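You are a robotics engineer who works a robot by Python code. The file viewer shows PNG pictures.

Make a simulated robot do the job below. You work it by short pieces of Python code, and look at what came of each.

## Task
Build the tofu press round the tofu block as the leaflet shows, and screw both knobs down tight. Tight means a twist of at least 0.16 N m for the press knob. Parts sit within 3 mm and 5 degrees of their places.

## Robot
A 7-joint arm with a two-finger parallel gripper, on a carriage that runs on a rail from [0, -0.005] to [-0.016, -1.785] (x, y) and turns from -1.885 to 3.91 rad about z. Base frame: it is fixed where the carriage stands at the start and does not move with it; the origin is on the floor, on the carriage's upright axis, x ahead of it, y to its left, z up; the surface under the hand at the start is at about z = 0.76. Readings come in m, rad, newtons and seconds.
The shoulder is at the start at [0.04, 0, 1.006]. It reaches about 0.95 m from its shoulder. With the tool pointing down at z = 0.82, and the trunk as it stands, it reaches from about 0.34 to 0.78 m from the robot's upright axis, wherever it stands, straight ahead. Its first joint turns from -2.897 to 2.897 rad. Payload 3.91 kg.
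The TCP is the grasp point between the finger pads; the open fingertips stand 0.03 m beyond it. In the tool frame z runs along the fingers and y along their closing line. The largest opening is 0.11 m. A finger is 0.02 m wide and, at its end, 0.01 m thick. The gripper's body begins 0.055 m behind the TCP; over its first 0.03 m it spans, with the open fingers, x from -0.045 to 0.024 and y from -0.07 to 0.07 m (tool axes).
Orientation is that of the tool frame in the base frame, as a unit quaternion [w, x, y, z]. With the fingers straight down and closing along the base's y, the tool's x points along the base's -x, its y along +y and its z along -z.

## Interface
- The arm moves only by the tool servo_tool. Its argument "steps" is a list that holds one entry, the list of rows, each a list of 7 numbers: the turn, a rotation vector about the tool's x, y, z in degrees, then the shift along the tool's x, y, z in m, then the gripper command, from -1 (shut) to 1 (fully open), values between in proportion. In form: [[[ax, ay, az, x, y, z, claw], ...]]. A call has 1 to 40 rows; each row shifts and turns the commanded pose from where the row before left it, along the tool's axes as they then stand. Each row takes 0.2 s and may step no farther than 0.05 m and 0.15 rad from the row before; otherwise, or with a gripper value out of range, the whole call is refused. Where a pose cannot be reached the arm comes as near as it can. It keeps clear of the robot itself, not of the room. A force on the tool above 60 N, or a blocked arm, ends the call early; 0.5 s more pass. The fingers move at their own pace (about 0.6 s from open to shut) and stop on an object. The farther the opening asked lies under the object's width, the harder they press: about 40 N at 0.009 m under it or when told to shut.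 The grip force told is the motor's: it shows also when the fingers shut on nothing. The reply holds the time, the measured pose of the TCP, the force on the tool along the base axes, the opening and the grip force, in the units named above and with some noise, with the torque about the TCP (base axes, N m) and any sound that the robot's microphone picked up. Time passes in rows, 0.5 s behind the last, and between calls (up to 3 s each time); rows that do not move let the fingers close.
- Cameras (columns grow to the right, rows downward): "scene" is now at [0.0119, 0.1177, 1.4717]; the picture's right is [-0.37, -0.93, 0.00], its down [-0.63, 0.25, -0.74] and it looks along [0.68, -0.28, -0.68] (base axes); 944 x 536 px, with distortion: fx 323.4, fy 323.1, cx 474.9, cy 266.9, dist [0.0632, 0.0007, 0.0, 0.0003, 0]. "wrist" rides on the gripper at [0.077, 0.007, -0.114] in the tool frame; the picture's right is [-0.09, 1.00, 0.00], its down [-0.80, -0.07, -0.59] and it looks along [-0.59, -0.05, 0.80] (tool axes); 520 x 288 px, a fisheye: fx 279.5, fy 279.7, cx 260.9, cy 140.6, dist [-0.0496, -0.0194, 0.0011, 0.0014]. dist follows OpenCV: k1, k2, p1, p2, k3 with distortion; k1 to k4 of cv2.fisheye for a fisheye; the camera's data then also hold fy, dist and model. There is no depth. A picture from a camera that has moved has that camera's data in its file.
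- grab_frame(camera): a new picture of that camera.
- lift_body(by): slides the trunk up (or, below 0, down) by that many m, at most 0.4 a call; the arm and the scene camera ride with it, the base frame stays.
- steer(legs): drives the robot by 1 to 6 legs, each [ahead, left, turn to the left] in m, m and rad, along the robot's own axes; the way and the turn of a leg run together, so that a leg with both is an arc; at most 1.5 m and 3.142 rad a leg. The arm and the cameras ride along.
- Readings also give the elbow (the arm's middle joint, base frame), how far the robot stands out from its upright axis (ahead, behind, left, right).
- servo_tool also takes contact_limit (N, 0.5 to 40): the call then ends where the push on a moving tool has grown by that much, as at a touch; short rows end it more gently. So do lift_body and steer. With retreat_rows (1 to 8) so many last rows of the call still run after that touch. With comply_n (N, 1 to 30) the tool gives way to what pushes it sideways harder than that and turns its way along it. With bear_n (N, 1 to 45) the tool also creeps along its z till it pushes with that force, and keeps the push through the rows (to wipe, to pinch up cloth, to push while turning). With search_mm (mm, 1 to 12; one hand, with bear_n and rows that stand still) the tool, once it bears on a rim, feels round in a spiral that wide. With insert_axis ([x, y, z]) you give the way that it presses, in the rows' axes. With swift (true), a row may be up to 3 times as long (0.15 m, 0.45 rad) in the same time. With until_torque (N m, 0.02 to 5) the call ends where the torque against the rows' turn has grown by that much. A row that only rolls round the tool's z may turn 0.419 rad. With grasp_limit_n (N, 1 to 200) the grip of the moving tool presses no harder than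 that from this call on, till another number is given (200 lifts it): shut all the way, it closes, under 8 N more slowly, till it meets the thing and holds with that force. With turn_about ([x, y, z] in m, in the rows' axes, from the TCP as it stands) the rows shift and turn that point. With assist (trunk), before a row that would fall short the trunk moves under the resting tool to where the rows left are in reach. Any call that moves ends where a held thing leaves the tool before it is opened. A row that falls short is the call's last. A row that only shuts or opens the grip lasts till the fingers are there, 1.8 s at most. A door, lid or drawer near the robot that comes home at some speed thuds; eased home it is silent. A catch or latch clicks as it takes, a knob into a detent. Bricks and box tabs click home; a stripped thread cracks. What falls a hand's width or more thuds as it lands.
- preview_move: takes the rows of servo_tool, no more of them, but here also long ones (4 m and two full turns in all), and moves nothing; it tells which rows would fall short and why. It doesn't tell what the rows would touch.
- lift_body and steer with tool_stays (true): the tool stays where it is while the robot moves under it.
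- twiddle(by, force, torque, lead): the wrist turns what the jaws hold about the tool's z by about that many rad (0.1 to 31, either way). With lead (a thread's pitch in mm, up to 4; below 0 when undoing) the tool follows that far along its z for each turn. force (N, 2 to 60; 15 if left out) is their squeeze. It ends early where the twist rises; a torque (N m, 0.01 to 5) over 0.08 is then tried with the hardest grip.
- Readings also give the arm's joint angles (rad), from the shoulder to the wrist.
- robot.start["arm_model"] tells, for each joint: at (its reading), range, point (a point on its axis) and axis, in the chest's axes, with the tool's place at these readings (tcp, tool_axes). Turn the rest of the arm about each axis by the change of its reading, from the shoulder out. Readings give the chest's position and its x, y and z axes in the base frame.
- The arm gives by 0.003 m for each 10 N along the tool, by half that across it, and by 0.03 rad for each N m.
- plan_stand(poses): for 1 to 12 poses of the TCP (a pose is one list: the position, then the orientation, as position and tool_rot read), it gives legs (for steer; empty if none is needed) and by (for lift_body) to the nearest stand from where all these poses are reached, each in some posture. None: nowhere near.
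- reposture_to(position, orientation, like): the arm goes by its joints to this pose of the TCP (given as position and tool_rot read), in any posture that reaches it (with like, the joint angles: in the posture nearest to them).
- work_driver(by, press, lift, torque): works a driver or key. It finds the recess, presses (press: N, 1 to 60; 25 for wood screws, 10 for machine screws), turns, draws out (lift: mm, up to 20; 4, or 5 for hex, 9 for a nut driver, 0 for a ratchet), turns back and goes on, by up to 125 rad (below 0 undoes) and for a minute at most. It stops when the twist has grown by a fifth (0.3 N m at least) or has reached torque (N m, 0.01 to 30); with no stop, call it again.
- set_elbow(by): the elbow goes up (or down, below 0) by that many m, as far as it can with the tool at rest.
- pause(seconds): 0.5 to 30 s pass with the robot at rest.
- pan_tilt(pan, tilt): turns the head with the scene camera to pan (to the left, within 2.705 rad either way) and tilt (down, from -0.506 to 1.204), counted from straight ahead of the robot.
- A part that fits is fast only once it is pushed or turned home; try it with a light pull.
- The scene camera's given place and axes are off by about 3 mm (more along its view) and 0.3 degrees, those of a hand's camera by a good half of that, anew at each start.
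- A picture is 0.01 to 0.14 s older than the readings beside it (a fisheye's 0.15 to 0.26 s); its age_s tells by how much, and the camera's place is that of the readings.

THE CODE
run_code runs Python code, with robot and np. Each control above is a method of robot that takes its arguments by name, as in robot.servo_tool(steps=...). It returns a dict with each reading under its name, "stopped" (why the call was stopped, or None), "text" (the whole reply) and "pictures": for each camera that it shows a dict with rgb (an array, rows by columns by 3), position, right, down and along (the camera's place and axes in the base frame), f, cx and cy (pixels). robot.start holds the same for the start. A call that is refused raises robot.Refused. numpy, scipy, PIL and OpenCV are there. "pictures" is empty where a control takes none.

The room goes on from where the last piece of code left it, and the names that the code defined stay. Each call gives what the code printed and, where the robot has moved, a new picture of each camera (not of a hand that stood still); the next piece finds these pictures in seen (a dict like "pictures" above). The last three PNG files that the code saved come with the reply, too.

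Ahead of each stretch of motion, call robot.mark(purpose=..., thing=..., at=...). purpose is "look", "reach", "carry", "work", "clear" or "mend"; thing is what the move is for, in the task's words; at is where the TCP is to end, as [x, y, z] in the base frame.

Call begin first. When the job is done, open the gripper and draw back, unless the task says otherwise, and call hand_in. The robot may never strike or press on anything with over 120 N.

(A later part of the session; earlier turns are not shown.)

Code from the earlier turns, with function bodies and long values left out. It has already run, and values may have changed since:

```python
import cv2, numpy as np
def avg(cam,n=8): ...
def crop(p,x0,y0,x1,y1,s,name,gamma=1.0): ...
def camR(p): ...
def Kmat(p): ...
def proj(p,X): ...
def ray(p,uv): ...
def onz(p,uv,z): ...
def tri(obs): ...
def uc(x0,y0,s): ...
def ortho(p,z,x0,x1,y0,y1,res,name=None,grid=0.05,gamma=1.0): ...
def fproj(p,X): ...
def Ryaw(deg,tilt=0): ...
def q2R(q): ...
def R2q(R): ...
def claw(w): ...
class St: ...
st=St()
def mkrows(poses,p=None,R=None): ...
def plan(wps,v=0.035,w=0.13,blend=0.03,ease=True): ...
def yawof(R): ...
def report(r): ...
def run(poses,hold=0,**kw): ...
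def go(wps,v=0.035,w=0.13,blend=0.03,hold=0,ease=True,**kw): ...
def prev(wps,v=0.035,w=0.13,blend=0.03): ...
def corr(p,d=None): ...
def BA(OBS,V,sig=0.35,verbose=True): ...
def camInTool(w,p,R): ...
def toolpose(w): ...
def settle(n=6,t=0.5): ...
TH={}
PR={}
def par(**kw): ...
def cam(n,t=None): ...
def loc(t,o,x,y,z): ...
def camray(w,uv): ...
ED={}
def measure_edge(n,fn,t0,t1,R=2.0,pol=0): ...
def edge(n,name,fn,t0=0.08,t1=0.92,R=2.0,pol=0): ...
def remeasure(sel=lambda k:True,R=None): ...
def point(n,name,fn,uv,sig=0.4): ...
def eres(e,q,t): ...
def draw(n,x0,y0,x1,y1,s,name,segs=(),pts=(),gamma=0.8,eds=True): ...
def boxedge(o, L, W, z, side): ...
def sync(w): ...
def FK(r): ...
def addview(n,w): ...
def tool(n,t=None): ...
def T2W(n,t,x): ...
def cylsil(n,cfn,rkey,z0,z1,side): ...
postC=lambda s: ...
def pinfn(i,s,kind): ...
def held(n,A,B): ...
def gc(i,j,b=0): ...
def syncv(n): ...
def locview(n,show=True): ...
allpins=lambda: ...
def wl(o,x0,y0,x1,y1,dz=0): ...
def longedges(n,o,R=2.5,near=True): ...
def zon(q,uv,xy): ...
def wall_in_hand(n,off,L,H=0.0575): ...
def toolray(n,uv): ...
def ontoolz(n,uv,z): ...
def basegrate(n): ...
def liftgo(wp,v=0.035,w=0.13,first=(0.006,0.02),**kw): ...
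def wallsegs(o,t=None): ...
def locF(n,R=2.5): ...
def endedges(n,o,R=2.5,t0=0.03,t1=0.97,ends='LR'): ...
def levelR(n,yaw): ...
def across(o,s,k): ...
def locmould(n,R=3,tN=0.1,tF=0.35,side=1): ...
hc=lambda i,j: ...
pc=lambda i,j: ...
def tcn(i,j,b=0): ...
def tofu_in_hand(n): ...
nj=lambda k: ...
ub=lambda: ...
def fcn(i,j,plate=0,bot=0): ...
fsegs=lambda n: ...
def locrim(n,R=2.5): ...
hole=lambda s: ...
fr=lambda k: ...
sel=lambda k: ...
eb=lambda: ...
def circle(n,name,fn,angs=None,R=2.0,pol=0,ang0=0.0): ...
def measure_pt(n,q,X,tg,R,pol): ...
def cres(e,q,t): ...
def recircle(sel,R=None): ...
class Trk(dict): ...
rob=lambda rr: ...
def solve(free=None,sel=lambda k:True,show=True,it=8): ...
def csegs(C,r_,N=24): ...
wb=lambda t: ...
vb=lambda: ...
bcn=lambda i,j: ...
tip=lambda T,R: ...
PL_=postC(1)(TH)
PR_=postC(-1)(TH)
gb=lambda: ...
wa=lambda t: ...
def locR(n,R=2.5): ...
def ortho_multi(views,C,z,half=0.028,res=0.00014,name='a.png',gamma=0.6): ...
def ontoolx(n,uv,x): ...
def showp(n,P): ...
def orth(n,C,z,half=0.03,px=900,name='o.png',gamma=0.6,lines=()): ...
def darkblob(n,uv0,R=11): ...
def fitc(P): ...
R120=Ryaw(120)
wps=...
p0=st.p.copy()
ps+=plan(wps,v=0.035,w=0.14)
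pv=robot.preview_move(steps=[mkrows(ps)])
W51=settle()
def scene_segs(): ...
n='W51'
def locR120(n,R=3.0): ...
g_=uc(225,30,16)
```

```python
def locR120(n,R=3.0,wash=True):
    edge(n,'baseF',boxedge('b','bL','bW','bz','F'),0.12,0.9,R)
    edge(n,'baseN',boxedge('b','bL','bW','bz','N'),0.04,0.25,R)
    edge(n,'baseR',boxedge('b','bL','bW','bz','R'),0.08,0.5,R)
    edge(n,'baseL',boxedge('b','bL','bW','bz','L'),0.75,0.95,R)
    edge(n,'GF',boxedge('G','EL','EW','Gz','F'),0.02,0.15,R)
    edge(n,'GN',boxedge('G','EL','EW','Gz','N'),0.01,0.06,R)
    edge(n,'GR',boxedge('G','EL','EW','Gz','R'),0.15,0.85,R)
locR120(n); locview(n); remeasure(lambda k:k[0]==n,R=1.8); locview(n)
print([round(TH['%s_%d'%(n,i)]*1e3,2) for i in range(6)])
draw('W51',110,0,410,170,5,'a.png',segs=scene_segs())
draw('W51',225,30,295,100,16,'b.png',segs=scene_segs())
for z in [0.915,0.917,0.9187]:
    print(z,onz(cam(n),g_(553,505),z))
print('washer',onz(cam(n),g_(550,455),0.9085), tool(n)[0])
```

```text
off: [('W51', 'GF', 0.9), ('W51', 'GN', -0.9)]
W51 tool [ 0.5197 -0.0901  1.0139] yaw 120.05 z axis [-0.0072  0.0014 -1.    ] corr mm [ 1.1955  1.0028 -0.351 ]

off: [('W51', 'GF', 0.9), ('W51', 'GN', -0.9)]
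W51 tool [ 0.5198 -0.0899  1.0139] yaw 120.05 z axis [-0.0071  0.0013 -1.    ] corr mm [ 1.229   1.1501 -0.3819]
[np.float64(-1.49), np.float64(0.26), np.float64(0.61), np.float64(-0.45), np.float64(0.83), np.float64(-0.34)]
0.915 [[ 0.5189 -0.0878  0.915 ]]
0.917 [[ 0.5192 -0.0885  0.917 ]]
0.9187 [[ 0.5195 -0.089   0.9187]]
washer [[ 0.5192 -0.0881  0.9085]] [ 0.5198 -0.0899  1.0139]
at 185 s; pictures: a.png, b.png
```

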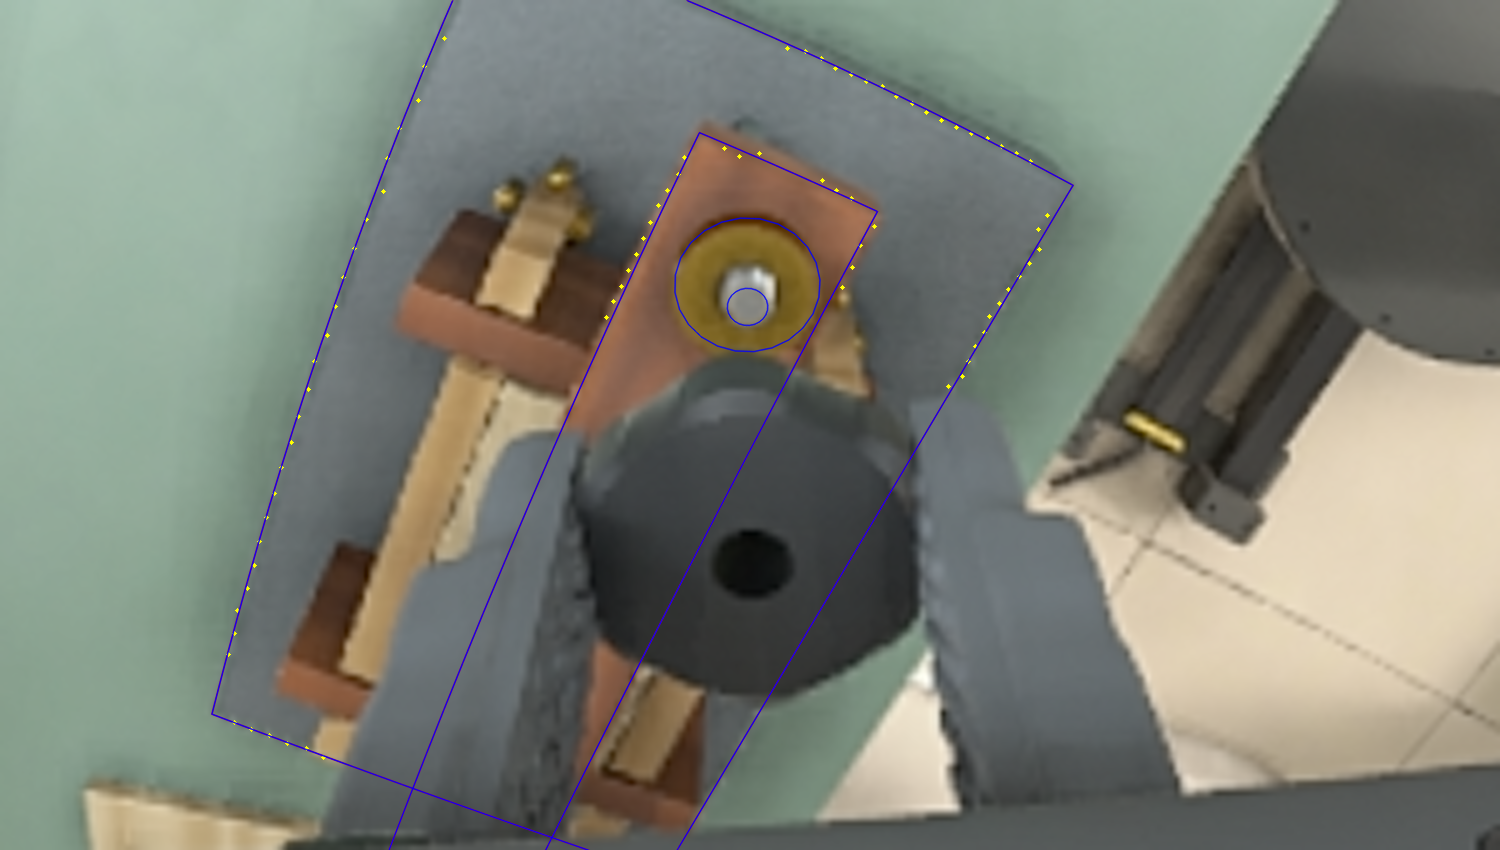

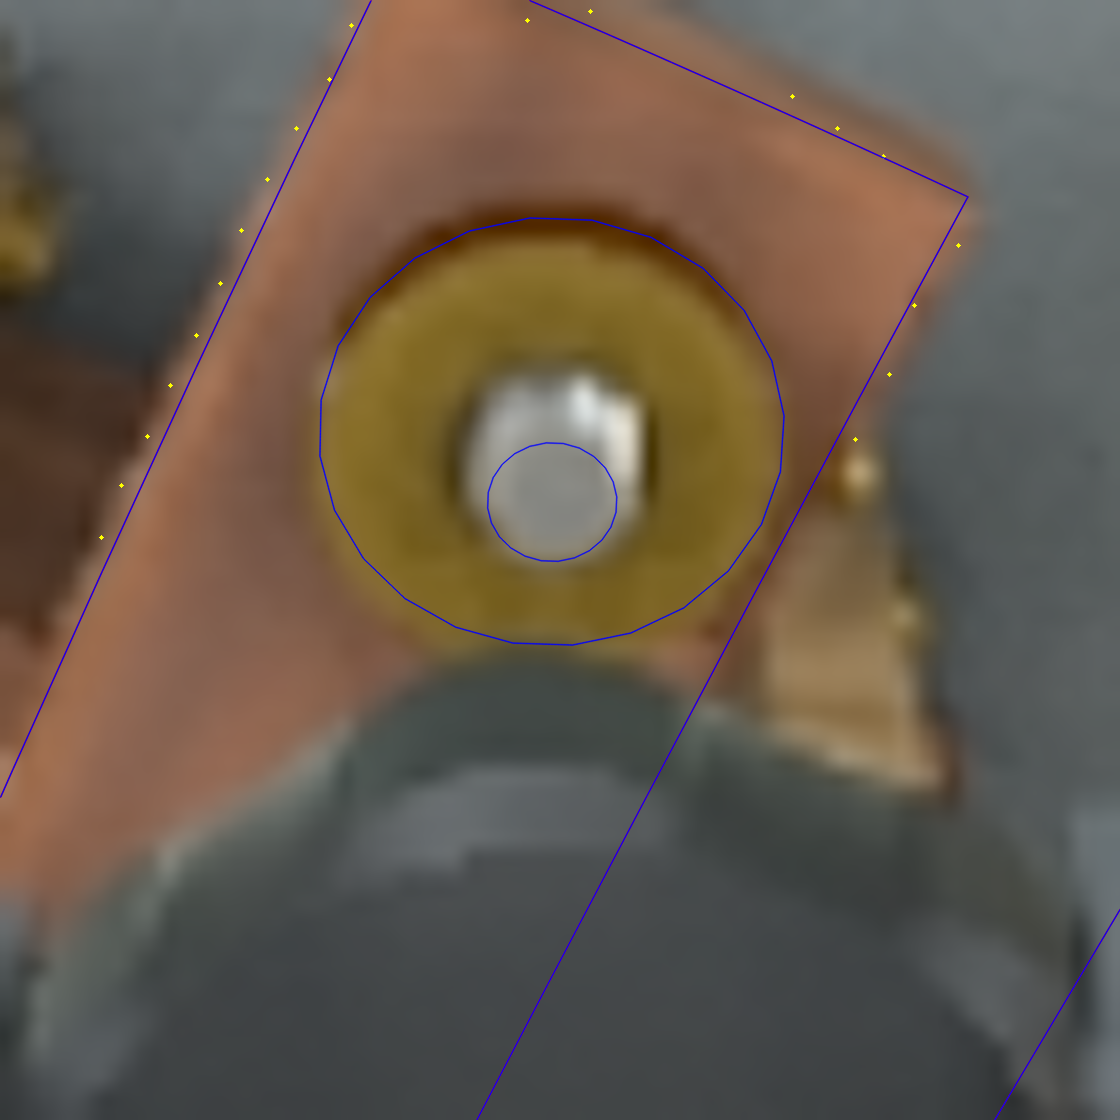

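```python
tg=np.array([0.5196,-0.0886,0.959])
r=go([(tg,R120,-1)],v=0.022)
W52=settle(); n='W52'; addview(n,W52)
for i in range(6): PR['%s_%d'%(n,i)]=(0.,0.002)
draw(n,110,0,410,170,5,'a.png',segs=scene_segs(),eds=False)
```

```text
t 186.1 pos [0.5195, -0.0895, 0.9568] err mm [-0.1 -0.9 -2.2] rot err deg [-0.1   0.06 -0.  ] F [0.5, 0.8, -0.3] T [0.01, -0.01, 0.01] w 0.0354 gf 40.3 stopped None
    ['joint angles: [0.005, 0.469, 0.45, 1.738, -0.241, 0.99, -1.553]', "joints allow a turn about the tool's z of: [5.585, -2.094]", 'chest position: [-0.0026, -0.262, 1.0061]', 'stops so far: 1, the hardest at 106 N']
settled [ 0.5209 -0.0898  0.9589] yaw 119.91 err mm [ 1.3 -1.2 -0.1] rot err [-0.08 -0.06 -0.09] F [0.1, -0.24, -0.22] w 0.0354 gf 40.6
at 187 s; pictures: scene, wrist, a.png
```

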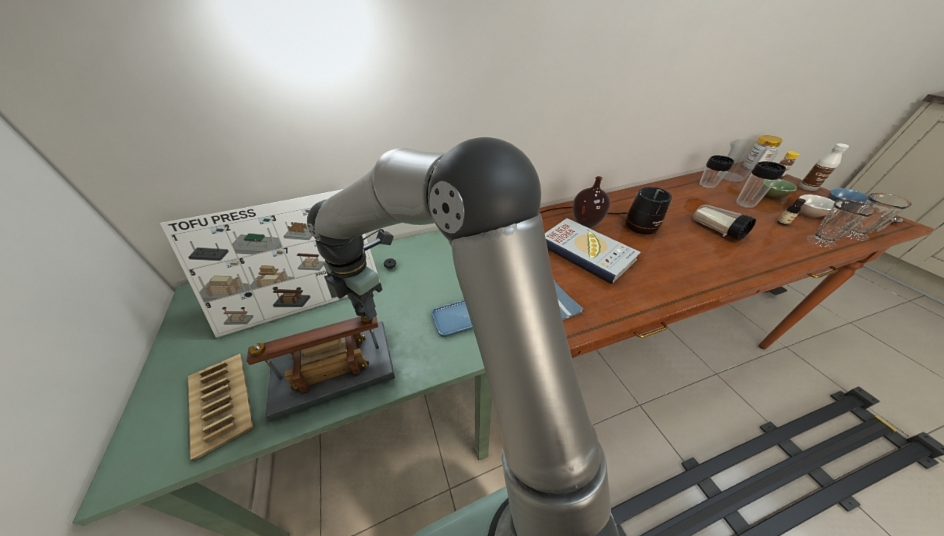

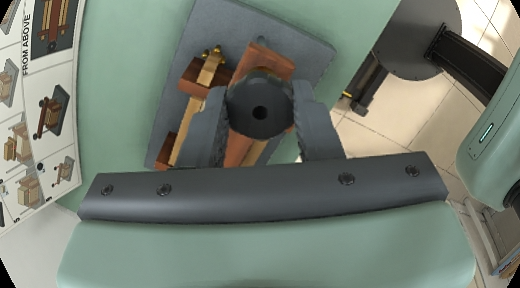

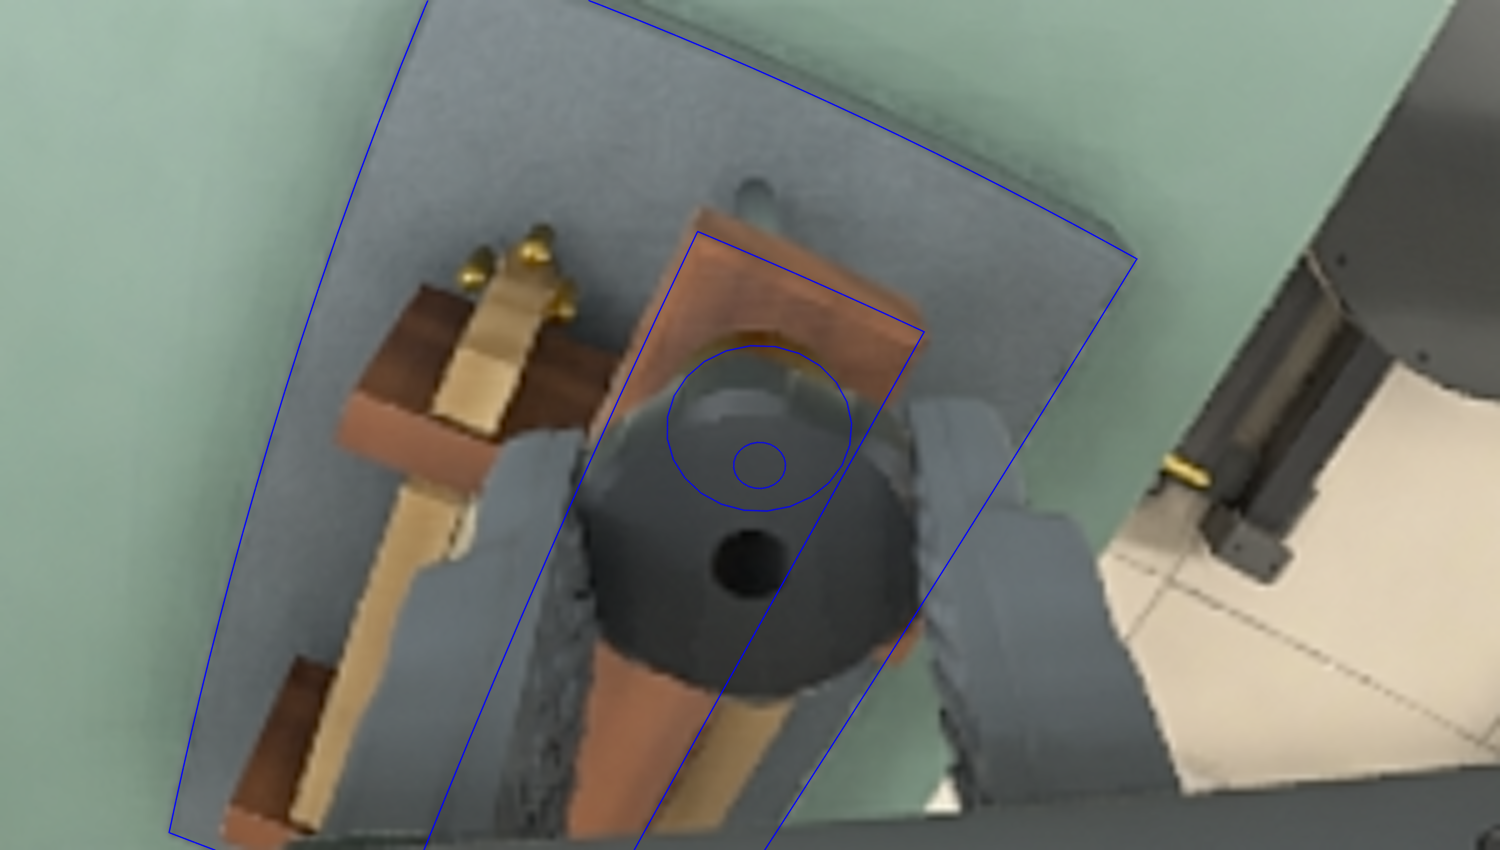

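```python
def locR120(n,R=3.0):
    edge(n,'baseF',boxedge('b','bL','bW','bz','F'),0.05,0.9,R)
    edge(n,'baseN',boxedge('b','bL','bW','bz','N'),0.04,0.22,R)
    edge(n,'baseR',boxedge('b','bL','bW','bz','R'),0.08,0.65,R)
    edge(n,'GF',boxedge('G','EL','EW','Gz','F'),0.02,0.1,R)
    edge(n,'GN',boxedge('G','EL','EW','Gz','N'),0.005,0.04,R)
    edge(n,'GR',boxedge('G','EL','EW','Gz','R'),0.15,0.85,R)
locR120(n); locview(n); remeasure(lambda k:k[0]==n,R=1.8); locview(n)
print([round(float(TH['%s_%d'%(n,i)])*1e3,2) for i in range(6)])
print('knob bottom',T2W(n,TH,[0.0001,0,0.034]),'post',PR_)
draw(n,110,0,410,170,5,'a.png',segs=scene_segs())
```

```text
off: [('W52', 'GF', 1.7), ('W52', 'GN', -1.7), ('W52', 'GR', 1.2)]
W52 tool [ 0.5204 -0.0895  0.9584] yaw 119.91 z axis [ 0.0012 -0.0033 -1.    ] corr mm [-0.4626  0.2767 -0.4203]

off: [('W52', 'GF', 1.3), ('W52', 'GN', -1.3)]
W52 tool [ 0.5203 -0.0901  0.958 ] yaw 119.89 z axis [ 0.0012 -0.0018 -1.    ] corr mm [-0.5791 -0.2803 -0.8744]
[0.66, -0.47, 0.7, -0.41, 0.14, -0.24]
knob bottom [ 0.5204 -0.0902  0.924 ] post [ 0.5196 -0.0892  0.9187]
at 187 s; pictures: a.png
```

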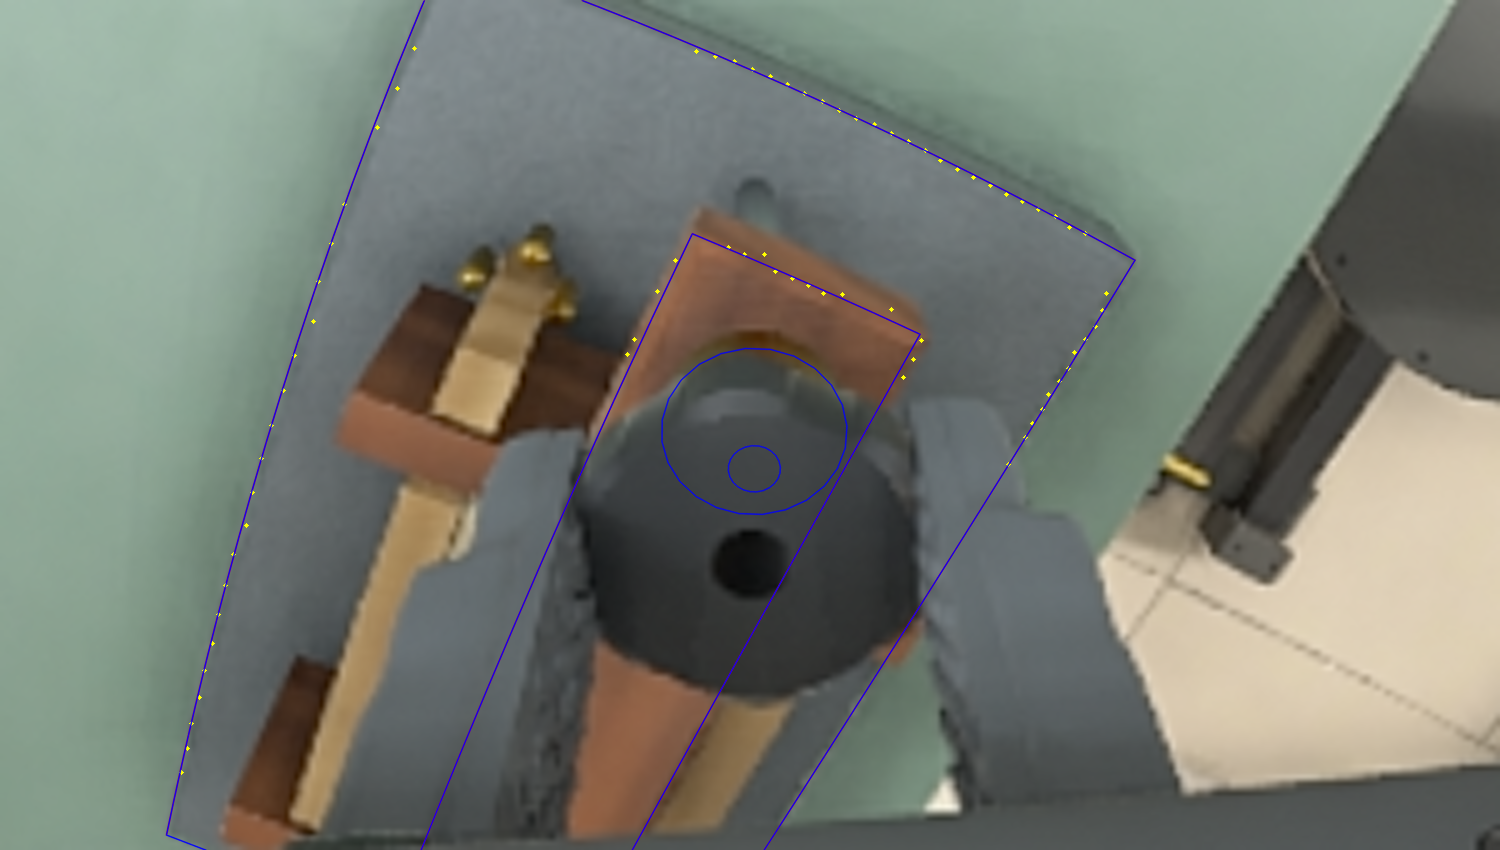

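```python
x,y=st.p[0]-0.0005,st.p[1]+0.0005
ps=[(np.array([x,y,z]),R120,-1) for z in np.arange(0.9575,0.9449,-0.00125)]
r=run(ps,contact_limit=3)
print(r['text'])
keep=(x,y)
W53=settle(); n='W53'; addview(n,W53)
for i in range(6): PR['%s_%d'%(n,i)]=(0.,0.002)
locR120(n); locview(n,False); remeasure(lambda k:k[0]==n,R=2.2); locview(n)
print('knob bottom',T2W(n,TH,[0.0001,0,0.034]),'post',PR_)
draw(n,110,0,410,170,5,'a.png',segs=scene_segs())
```

```text
t 188.9 pos [0.5196, -0.0894, 0.9515] err mm [ 0.5 -1.3  6.5] rot err deg [-0.1   0.06 -0.  ] F [0.0, 0.0, -0.2] T [0.01, -0.05, 0.04] w 0.035 gf 38.3 stopped stopped in row 9: the force on the tool changed by as much as was asked; the commanded pose now lies on the row's line, as far along as the tool got
    ['joint angles: [0.002, 0.476, 0.449, 1.749, -0.246, 0.97, -1.548]', "joints allow a turn about the tool's z of: [5.585, -2.094]", 'chest position: [-0.0025, -0.262, 1.006]', 'stops so far: 1, the hardest at 106 N', "stopped in row 9: the force on the tool changed by as much as was asked; the commanded pose now lies on the row's line, as far along as the tool got"]
clock: 188.9
position: [0.5196, -0.0894, 0.9515]
tool_rot: [0.001, 0.866, -0.5, 0.0]
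contact_force: [0.0, 0.0, -0.2]
ft_torque: [0.01, -0.05, 0.04]
gripper_width: 0.035
grasp_force: 38.3
joint angles: [0.002, 0.476, 0.449, 1.749, -0.246, 0.97, -1.548]
elbow: [0.2413, -0.2457, 1.3248]
joints allow a turn about the tool's z of: [5.585, -2.094]
trunk travel left (down, up): [-0.452, 0.138]
robot x, y, heading: [-0.0033, -0.2641, 0.002]
stands out: [0.583, 0.209, 0.47, 1.733]
chest position: [-0.0025, -0.262, 1.006]
chest axes: [[1.0, 0.0038, 0.0], [-0.0038, 1.0, 0.0], [0.0, 0.0, 1.0]]
head pan, tilt: [-0.384, 0.742]
stops so far: 1, the hardest at 106 N
stopped in row 9: the force on the tool changed by as much as was asked; the commanded pose now lies on the row's line, as far along as the tool got
settled [ 0.5194 -0.0891  0.951 ] yaw 119.98 err mm [-0.2  0.3 -0.5] rot err [ 0.02 -0.1  -0.02] F [-0.37, -0.04, 0.1] w 0.035 gf 39.1
W53 tool [ 0.5194 -0.0893  0.9505] yaw 119.92 z axis [ 0.0013 -0.0013 -1.    ] corr mm [ 0.0232 -0.1917 -0.5099]

off: [('W53', 'GF', 1.7), ('W53', 'GN', -1.1)]
W53 tool [ 0.5194 -0.0893  0.9503] yaw 119.92 z axis [ 0.0015 -0.0015 -1.    ] corr mm [ 0.0402 -0.1563 -0.6774]
knob bottom [ 0.5195 -0.0894  0.9163] post [ 0.5196 -0.0892  0.9187]
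at 189 s; pictures: scene, wrist, a.png
```

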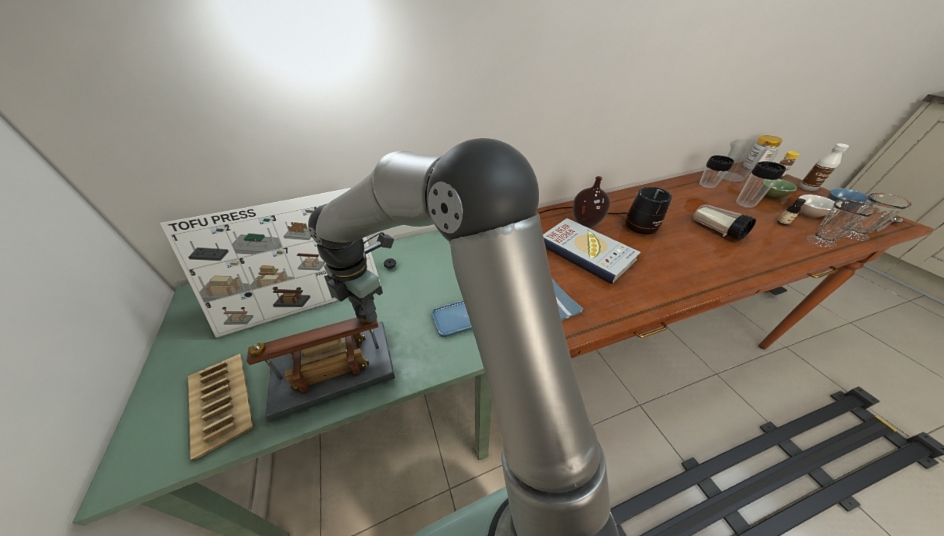

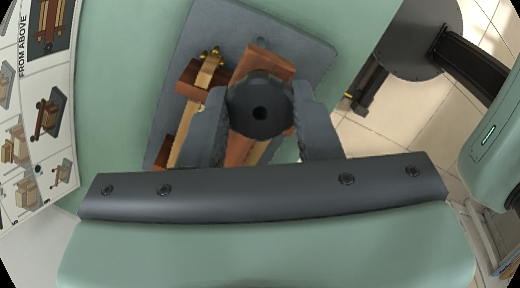

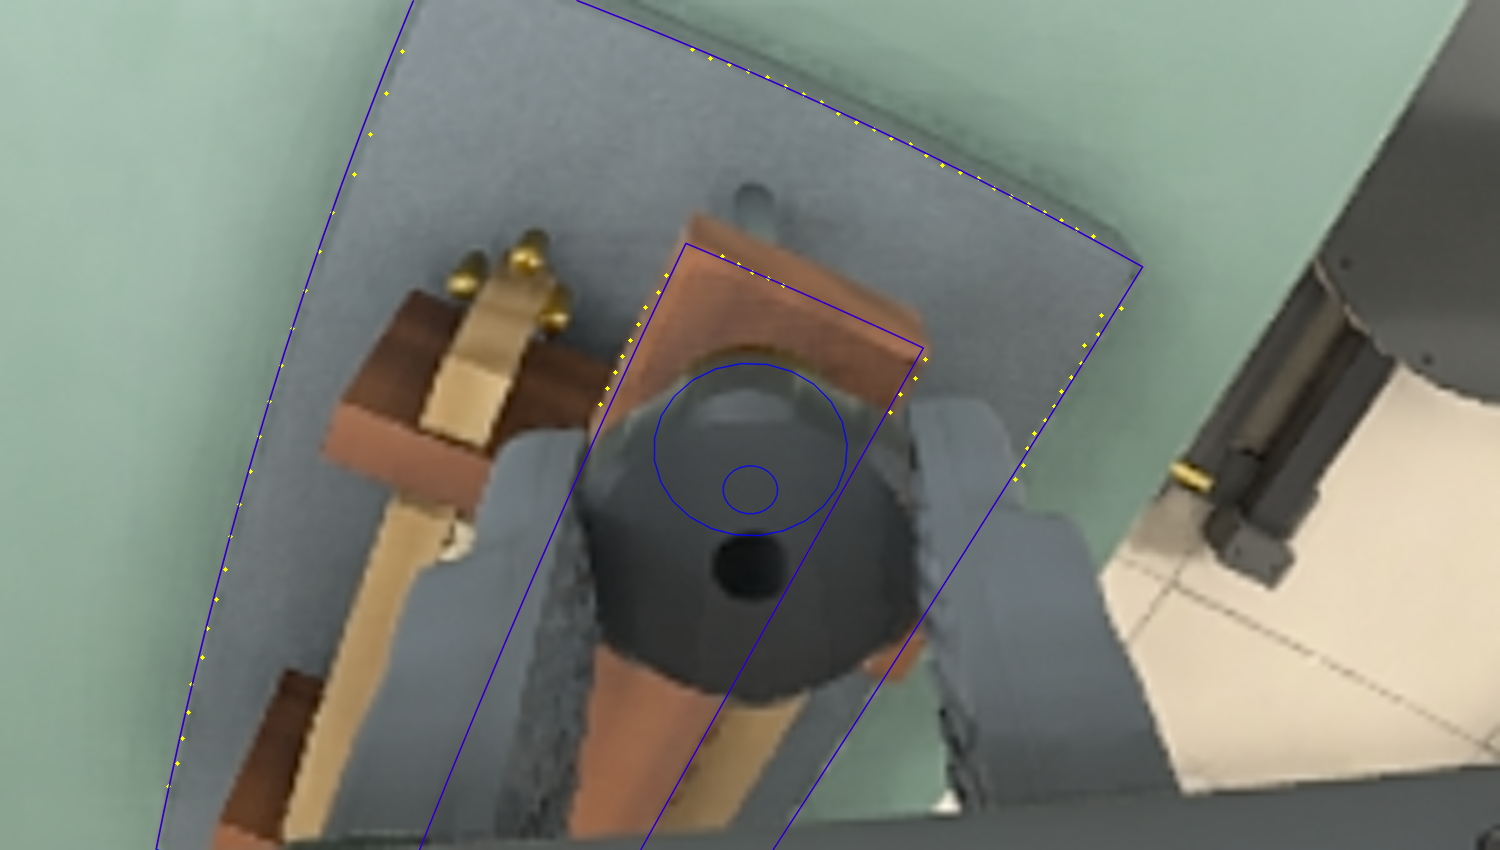

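```python
robot.mark(purpose='work',thing='press knob',at=[0.5196,-0.0892,0.944])
angs=[10,20]+[23]*11+[17]
rows=[[0,0,a,0,0,0,-1] for a in angs]
r=robot.servo_tool(steps=[rows],bear_n=3,until_torque=0.14)
print(r['text'])
```

```text
clock: 193.1
position: [0.5193, -0.0888, 0.9492]
tool_rot: [-0.002, 1.0, -0.002, -0.001]
contact_force: [1.7, 2.7, 1.8]
ft_torque: [0.09, -0.03, -0.01]
gripper_width: 0.0341
grasp_force: 34.8
joint angles: [-1.011, 0.621, -0.923, 1.747, 0.564, 1.061, 3.039]
elbow: [0.1915, -0.0755, 1.3028]
joints allow a turn about the tool's z of: [0.349, -6.283]
trunk travel left (down, up): [-0.452, 0.138]
robot x, y, heading: [-0.0033, -0.2641, 0.002]
stands out: [0.626, 0.209, 0.47, 1.733]
chest position: [-0.0026, -0.262, 1.0061]
chest axes: [[1.0, 0.0038, 0.0], [-0.0038, 1.0, -0.0001], [0.0, 0.0001, 1.0]]
head pan, tilt: [-0.384, 0.742]
stops so far: 1, the hardest at 106 N
at 193 s; pictures: scene, wrist
```

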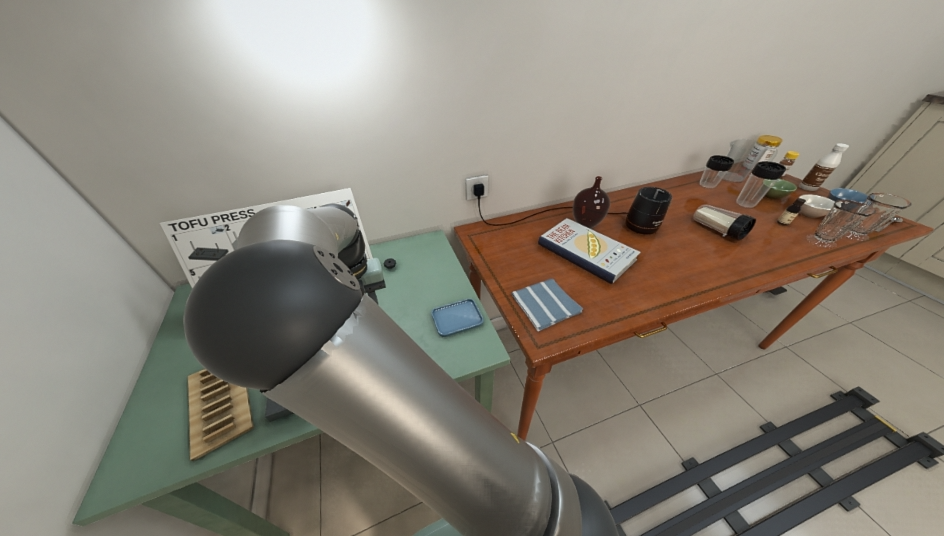

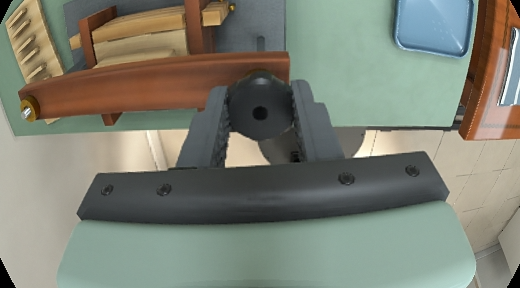

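```python
W54=settle(); n='W54'; addview(n,W54)
r=robot.servo_tool(steps=[[[0,0,0,0,0,-0.0016,-1],[0,0,0,0,0,0,-1],[0,0,0,0,0,0,-1],[0,0,0,0,0,0,-1]]])
for k in ['position','contact_force','ft_torque','gripper_width','grasp_force','mean force','stopped']: print(k,r.get(k))
draw(n,0,0,400,170,4,'a.png',segs=scene_segs(),eds=False)
```

```text
settled [ 0.5204 -0.0903  0.9498] yaw 179.73 err mm [ 0.8 -0.9 -1.7] rot err [ 0.33 -0.06 59.73] F [1.84, 3.24, 2.29] w 0.0341 gf 35.2
position [0.5193, -0.0888, 0.9492]
contact_force [0.6, 2.7, 0.5]
ft_torque [0.0, 0.04, 0.01]
gripper_width 0.0341
grasp_force 35.5
mean force [1.7, 2.65, -0.24]
stopped None
at 194 s; pictures: scene, wrist, a.png
```

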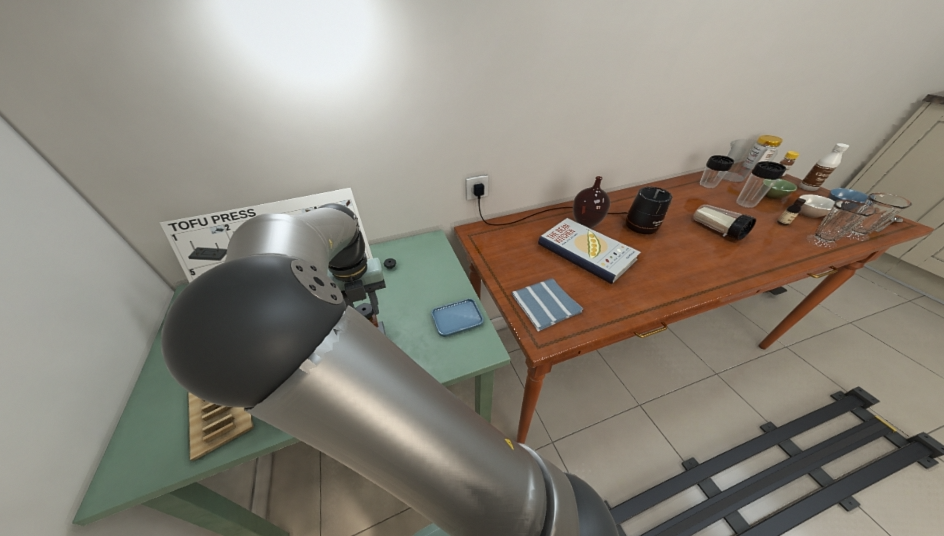

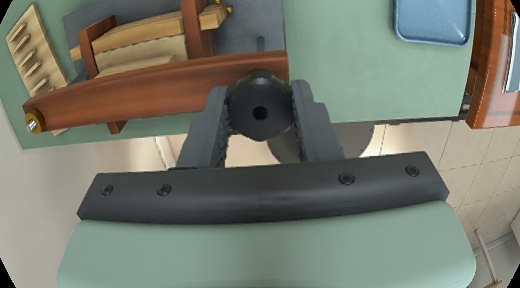

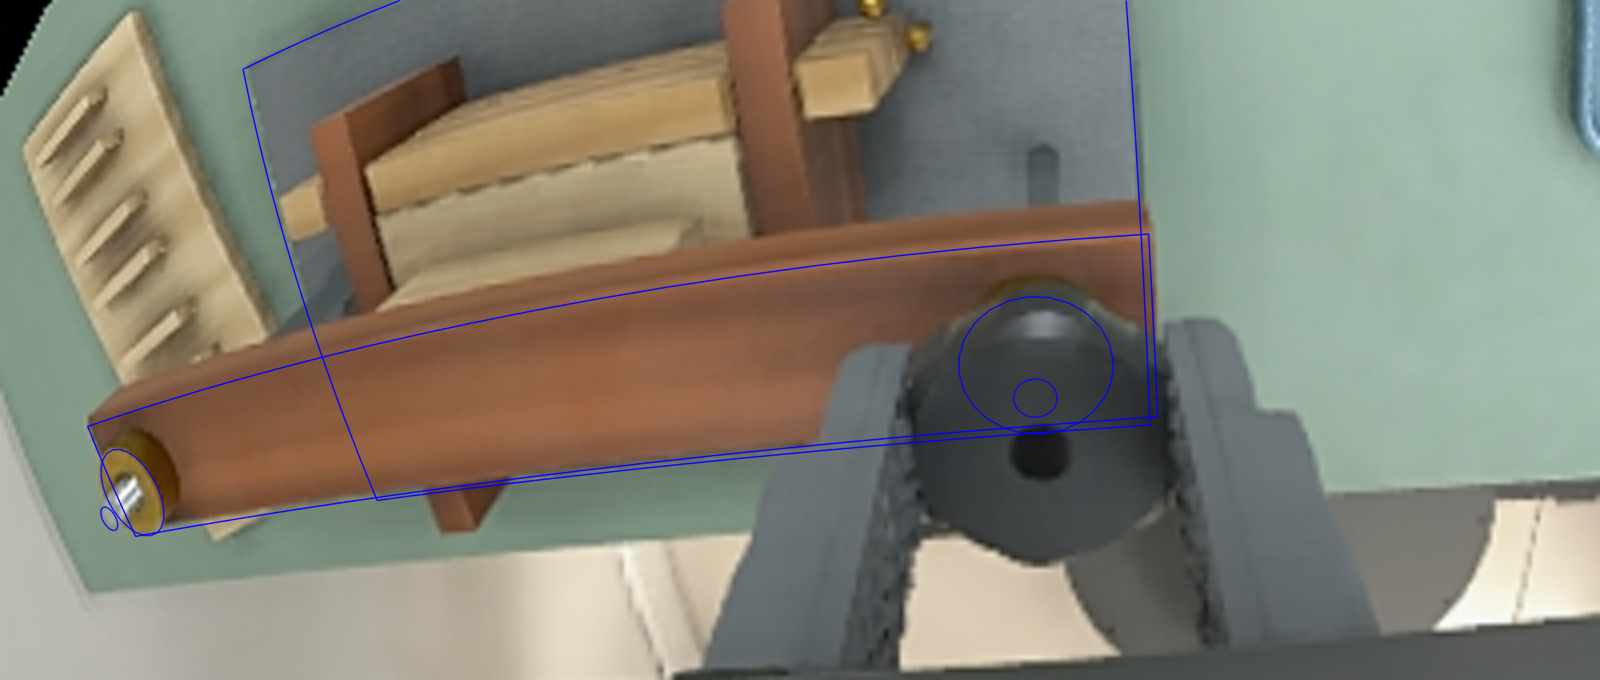

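```python
w=avg('wrist',10); w['tp'],w['tR']=toolpose(w); W55=w; addview('W55',W55)
print(W54['tp'],W55['tp'])
def flow(a,b,pts,h=9):
    A=np.float32(a['rgb']).mean(2);B=np.float32(b['rgb']).mean(2)
    A=np.uint8(np.clip(A,0,255));B=np.uint8(np.clip(B,0,255))
    p1,s,e=cv2.calcOpticalFlowPyrLK(A,B,np.float32(pts).reshape(-1,1,2),None,winSize=(2*h+1,2*h+1),maxLevel=2,criteria=(3,50,0.001))
    return p1.reshape(-1,2)-np.array(pts)
pts=[(33,120),(25,104),(114,131),(228,8),(260,38),(286,52),(400,38),(467,40),(260,113),(262,139),(107,190),(346,178),(80,33)]
for q,d in zip(pts,flow(W54,W55,pts)): print(q,np.round(d,2))
# predicted picture shift for a rise of 1 mm
c=cam('W54')
for P in [np.array([PL_[0],PL_[1],0.9085]),np.array([0.537,-0.108,0.9]),np.array([0.5196,-0.0892,0.79])]:
    print(np.round(proj(c,P),1),np.round(proj(c,P-[0,0,0.001])-proj(c,P),2))
```

```text
[ 0.5204 -0.0903  0.9498] [ 0.5204 -0.09    0.9497]
(33, 120) [0.47 0.89]
(25, 104) [0.5 1. ]
(114, 131) [0.44 0.44]
(228, 8) [-0.27  0.1 ]
(260, 38) [-0.08  0.29]
(286, 52) [-0.19  0.03]
(400, 38) [-0.11 -0.72]
(467, 40) [ 0.12 -0.83]
(260, 113) [-0.05 -0.01]
(262, 139) [ 0.63 -0.09]
(107, 190) [ 0. -0.]
(346, 178) [-0.03 -0.07]
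(80, 33) [0.21 0.88]
[[ 32.4 122.8]] [[ 0.54 -0.61]]
[[286.2  58.3]] [[-0.13 -0.53]]
[[259.5  39.7]] [[ 0.   -0.26]]
at 194 s; pictures: none, as the robot has not moved
```

```python
z4=[0,0,0,0,0,0,-1]
r=robot.servo_tool(steps=[[[0,0,0,0.0002,-0.0003,-0.0015,-1],z4,z4,z4]])
for k in ['position','contact_force','ft_torque','gripper_width','grasp_force','mean force','stopped','joint angles']: print(k,r.get(k))
w=avg('wrist',10); w['tp'],w['tR']=toolpose(w); W56=w; addview('W56',W56); print(W56['tp'])
for q,d in zip(pts,flow(W55,W56,pts)): print(q,np.round(d,2))
```

```text
position [0.5193, -0.0888, 0.9493]
contact_force [0.7, 2.5, -6.3]
ft_torque [-0.01, 0.05, -0.05]
gripper_width 0.0341
grasp_force 35.0
mean force [1.46, 2.67, -5.49]
stopped None
joint angles [-1.07, 0.672, -1.028, 1.751, 0.648, 1.098, 2.981]
[ 0.5204 -0.09    0.9498]
(33, 120) [ 0.06 -0.04]
(25, 104) [-0.04 -0.03]
(114, 131) [ 0.02 -0.  ]
(228, 8) [0.05 0.09]
(260, 38) [ 0.02 -0.2 ]
(286, 52) [ 0.07 -0.07]
(400, 38) [0.05 0.  ]
(467, 40) [ 0.   -0.02]
(260, 113) [0.   0.01]
(262, 139) [0.02 0.03]
(107, 190) [-0.  0.]
(346, 178) [0.01 0.04]
(80, 33) [-0.08 -0.04]
at 195 s; pictures: scene, wrist
```

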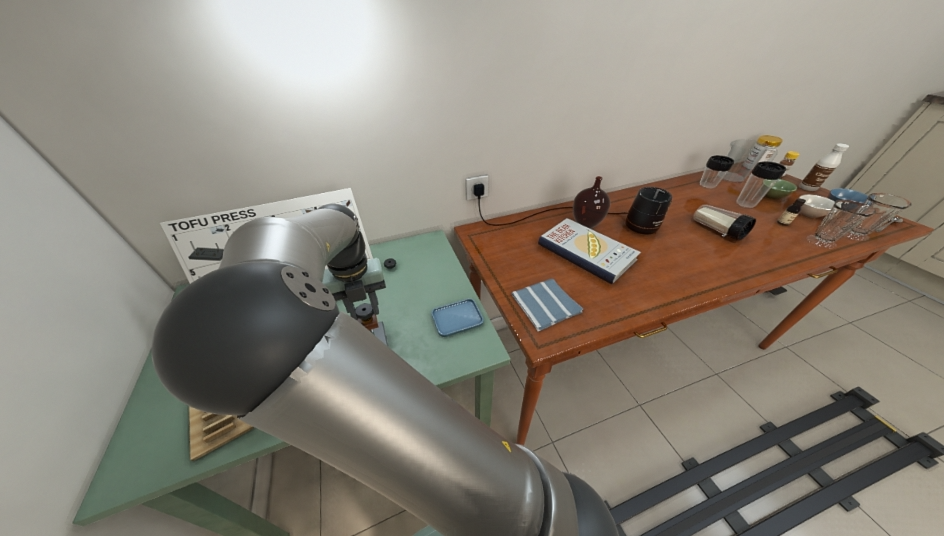

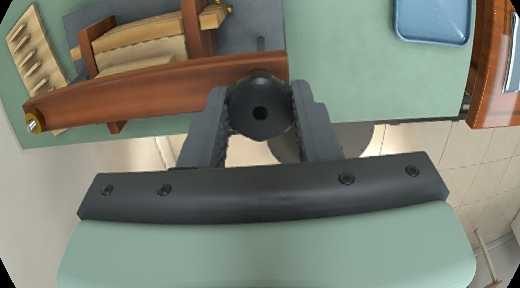

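```python
r=robot.twiddle(by=25,force=15,lead=1.25)
print(r['text'])
W57=settle(); addview('W57',W57)
draw('W57',110,0,410,170,5,'a.png',segs=scene_segs(),eds=False)
```

```text
clock: 254.6
position: [0.519, -0.0894, 0.9468]
tool_rot: [-0.004, 1.0, -0.008, 0.0]
contact_force: [-0.9, 0.2, 0.7]
mean force: [0.11, 0.26, -0.14]
ft_torque: [0.0, -0.02, 0.02]
gripper_width: 0.0527
grasp_force: 0.1
joint angles: [-1.044, 0.649, -0.979, 1.756, 0.62, 1.07, 3.007]
elbow: [0.1904, -0.065, 1.2969]
trunk travel left (down, up): [-0.452, 0.138]
robot x, y, heading: [-0.0034, -0.2641, 0.002]
stands out: [0.625, 0.209, 0.47, 1.733]
chest position: [-0.0027, -0.2627, 1.0062]
chest axes: [[1.0, 0.0038, 0.0], [-0.0038, 1.0, 0.0], [0.0, 0.0, 1.0]]
head pan, tilt: [-0.384, 0.742]
stops so far: 1, the hardest at 106 N
fingers rolled: 15.708
strokes: 6
settled [ 0.5183 -0.0898  0.9479] yaw 179.17 err mm [-1.3 -0.4 -3.6] rot err [ 0.51 -0.33 59.17] F [0.03, -0.18, 0.23] w 0.0527 gf 0.3
at 255 s; pictures: scene, wrist, a.png
```

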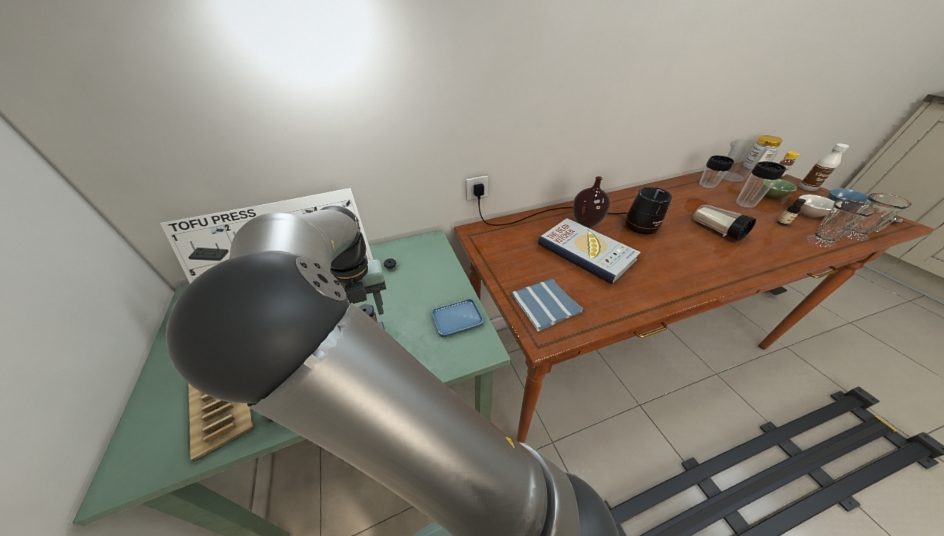

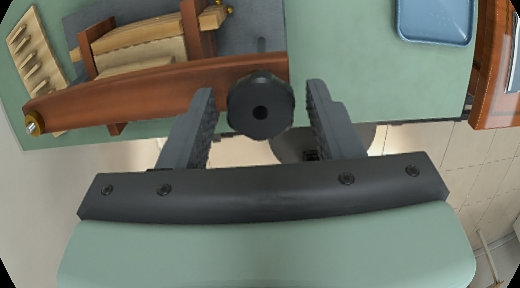

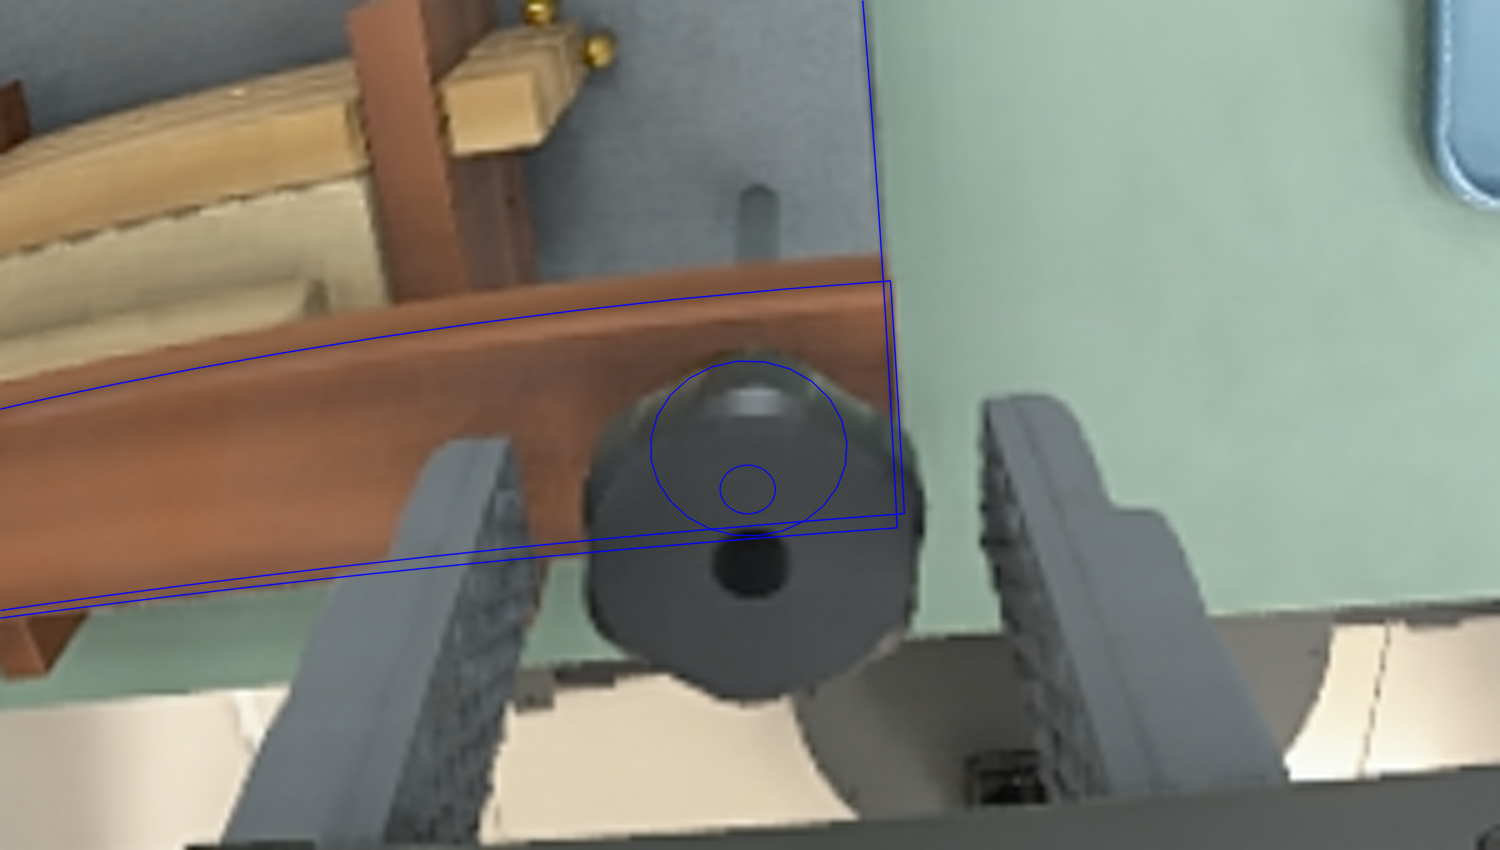

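```python
def loc180(n,R=3.5):
    edge(n,'baseR',boxedge('b','bL','bW','bz','R'),0.55,0.95,R)
    edge(n,'baseL',boxedge('b','bL','bW','bz','L'),0.62,0.97,R)
    edge(n,'baseF',boxedge('b','bL','bW','bz','F'),0.72,0.97,R)
    edge(n,'GF',boxedge('G','EL','EW','Gz','N'),0.25,0.9,R)
    edge(n,'GR',boxedge('G','EL','EW','Gz','R'),0.6,0.95,R)
    point(n,'foot',*[None]*0) if False else None
print([k for k in ED if k[0] in('W41','W46','W34','W21')])
for n in ['W55','W57']:
    draw(n,0,0,330,170,5,n+'.png',segs=scene_segs(),eds=False)
```

```text
[('W21', 'CsN'), ('W21', 'CsF'), ('W21', 'CR'), ('W34', 'Nout'), ('W34', 'Fout'), ('W34', 'Lin1'), ('W34', 'Lin2'), ('W34', 'Rout'), ('W34', 'Rin'), ('W34', 'baseN'), ('W34', 'EF'), ('W34', 'EN'), ('W34', 'ER'), ('W41', 'NsF'), ('W41', 'NendL'), ('W41', 'NendR'), ('W41', 'Lin'), ('W41', 'Lout'), ('W41', 'baseL'), ('W41', 'baseN'), ('W41', 'FsF'), ('W41', 'GF'), ('W41', 'GL'), ('W41', 'GR'), ('W41', 'GN'), ('W46', 'NsF'), ('W46', 'NendL'), ('W46', 'NendR'), ('W46', 'Rin'), ('W46', 'baseR'), ('W46', 'GF'), ('W46', 'GL'), ('W46', 'GR'), ('W46', 'postb-1'), ('W46', 'postb1')]
at 255 s; pictures: W55.png, W57.png
```

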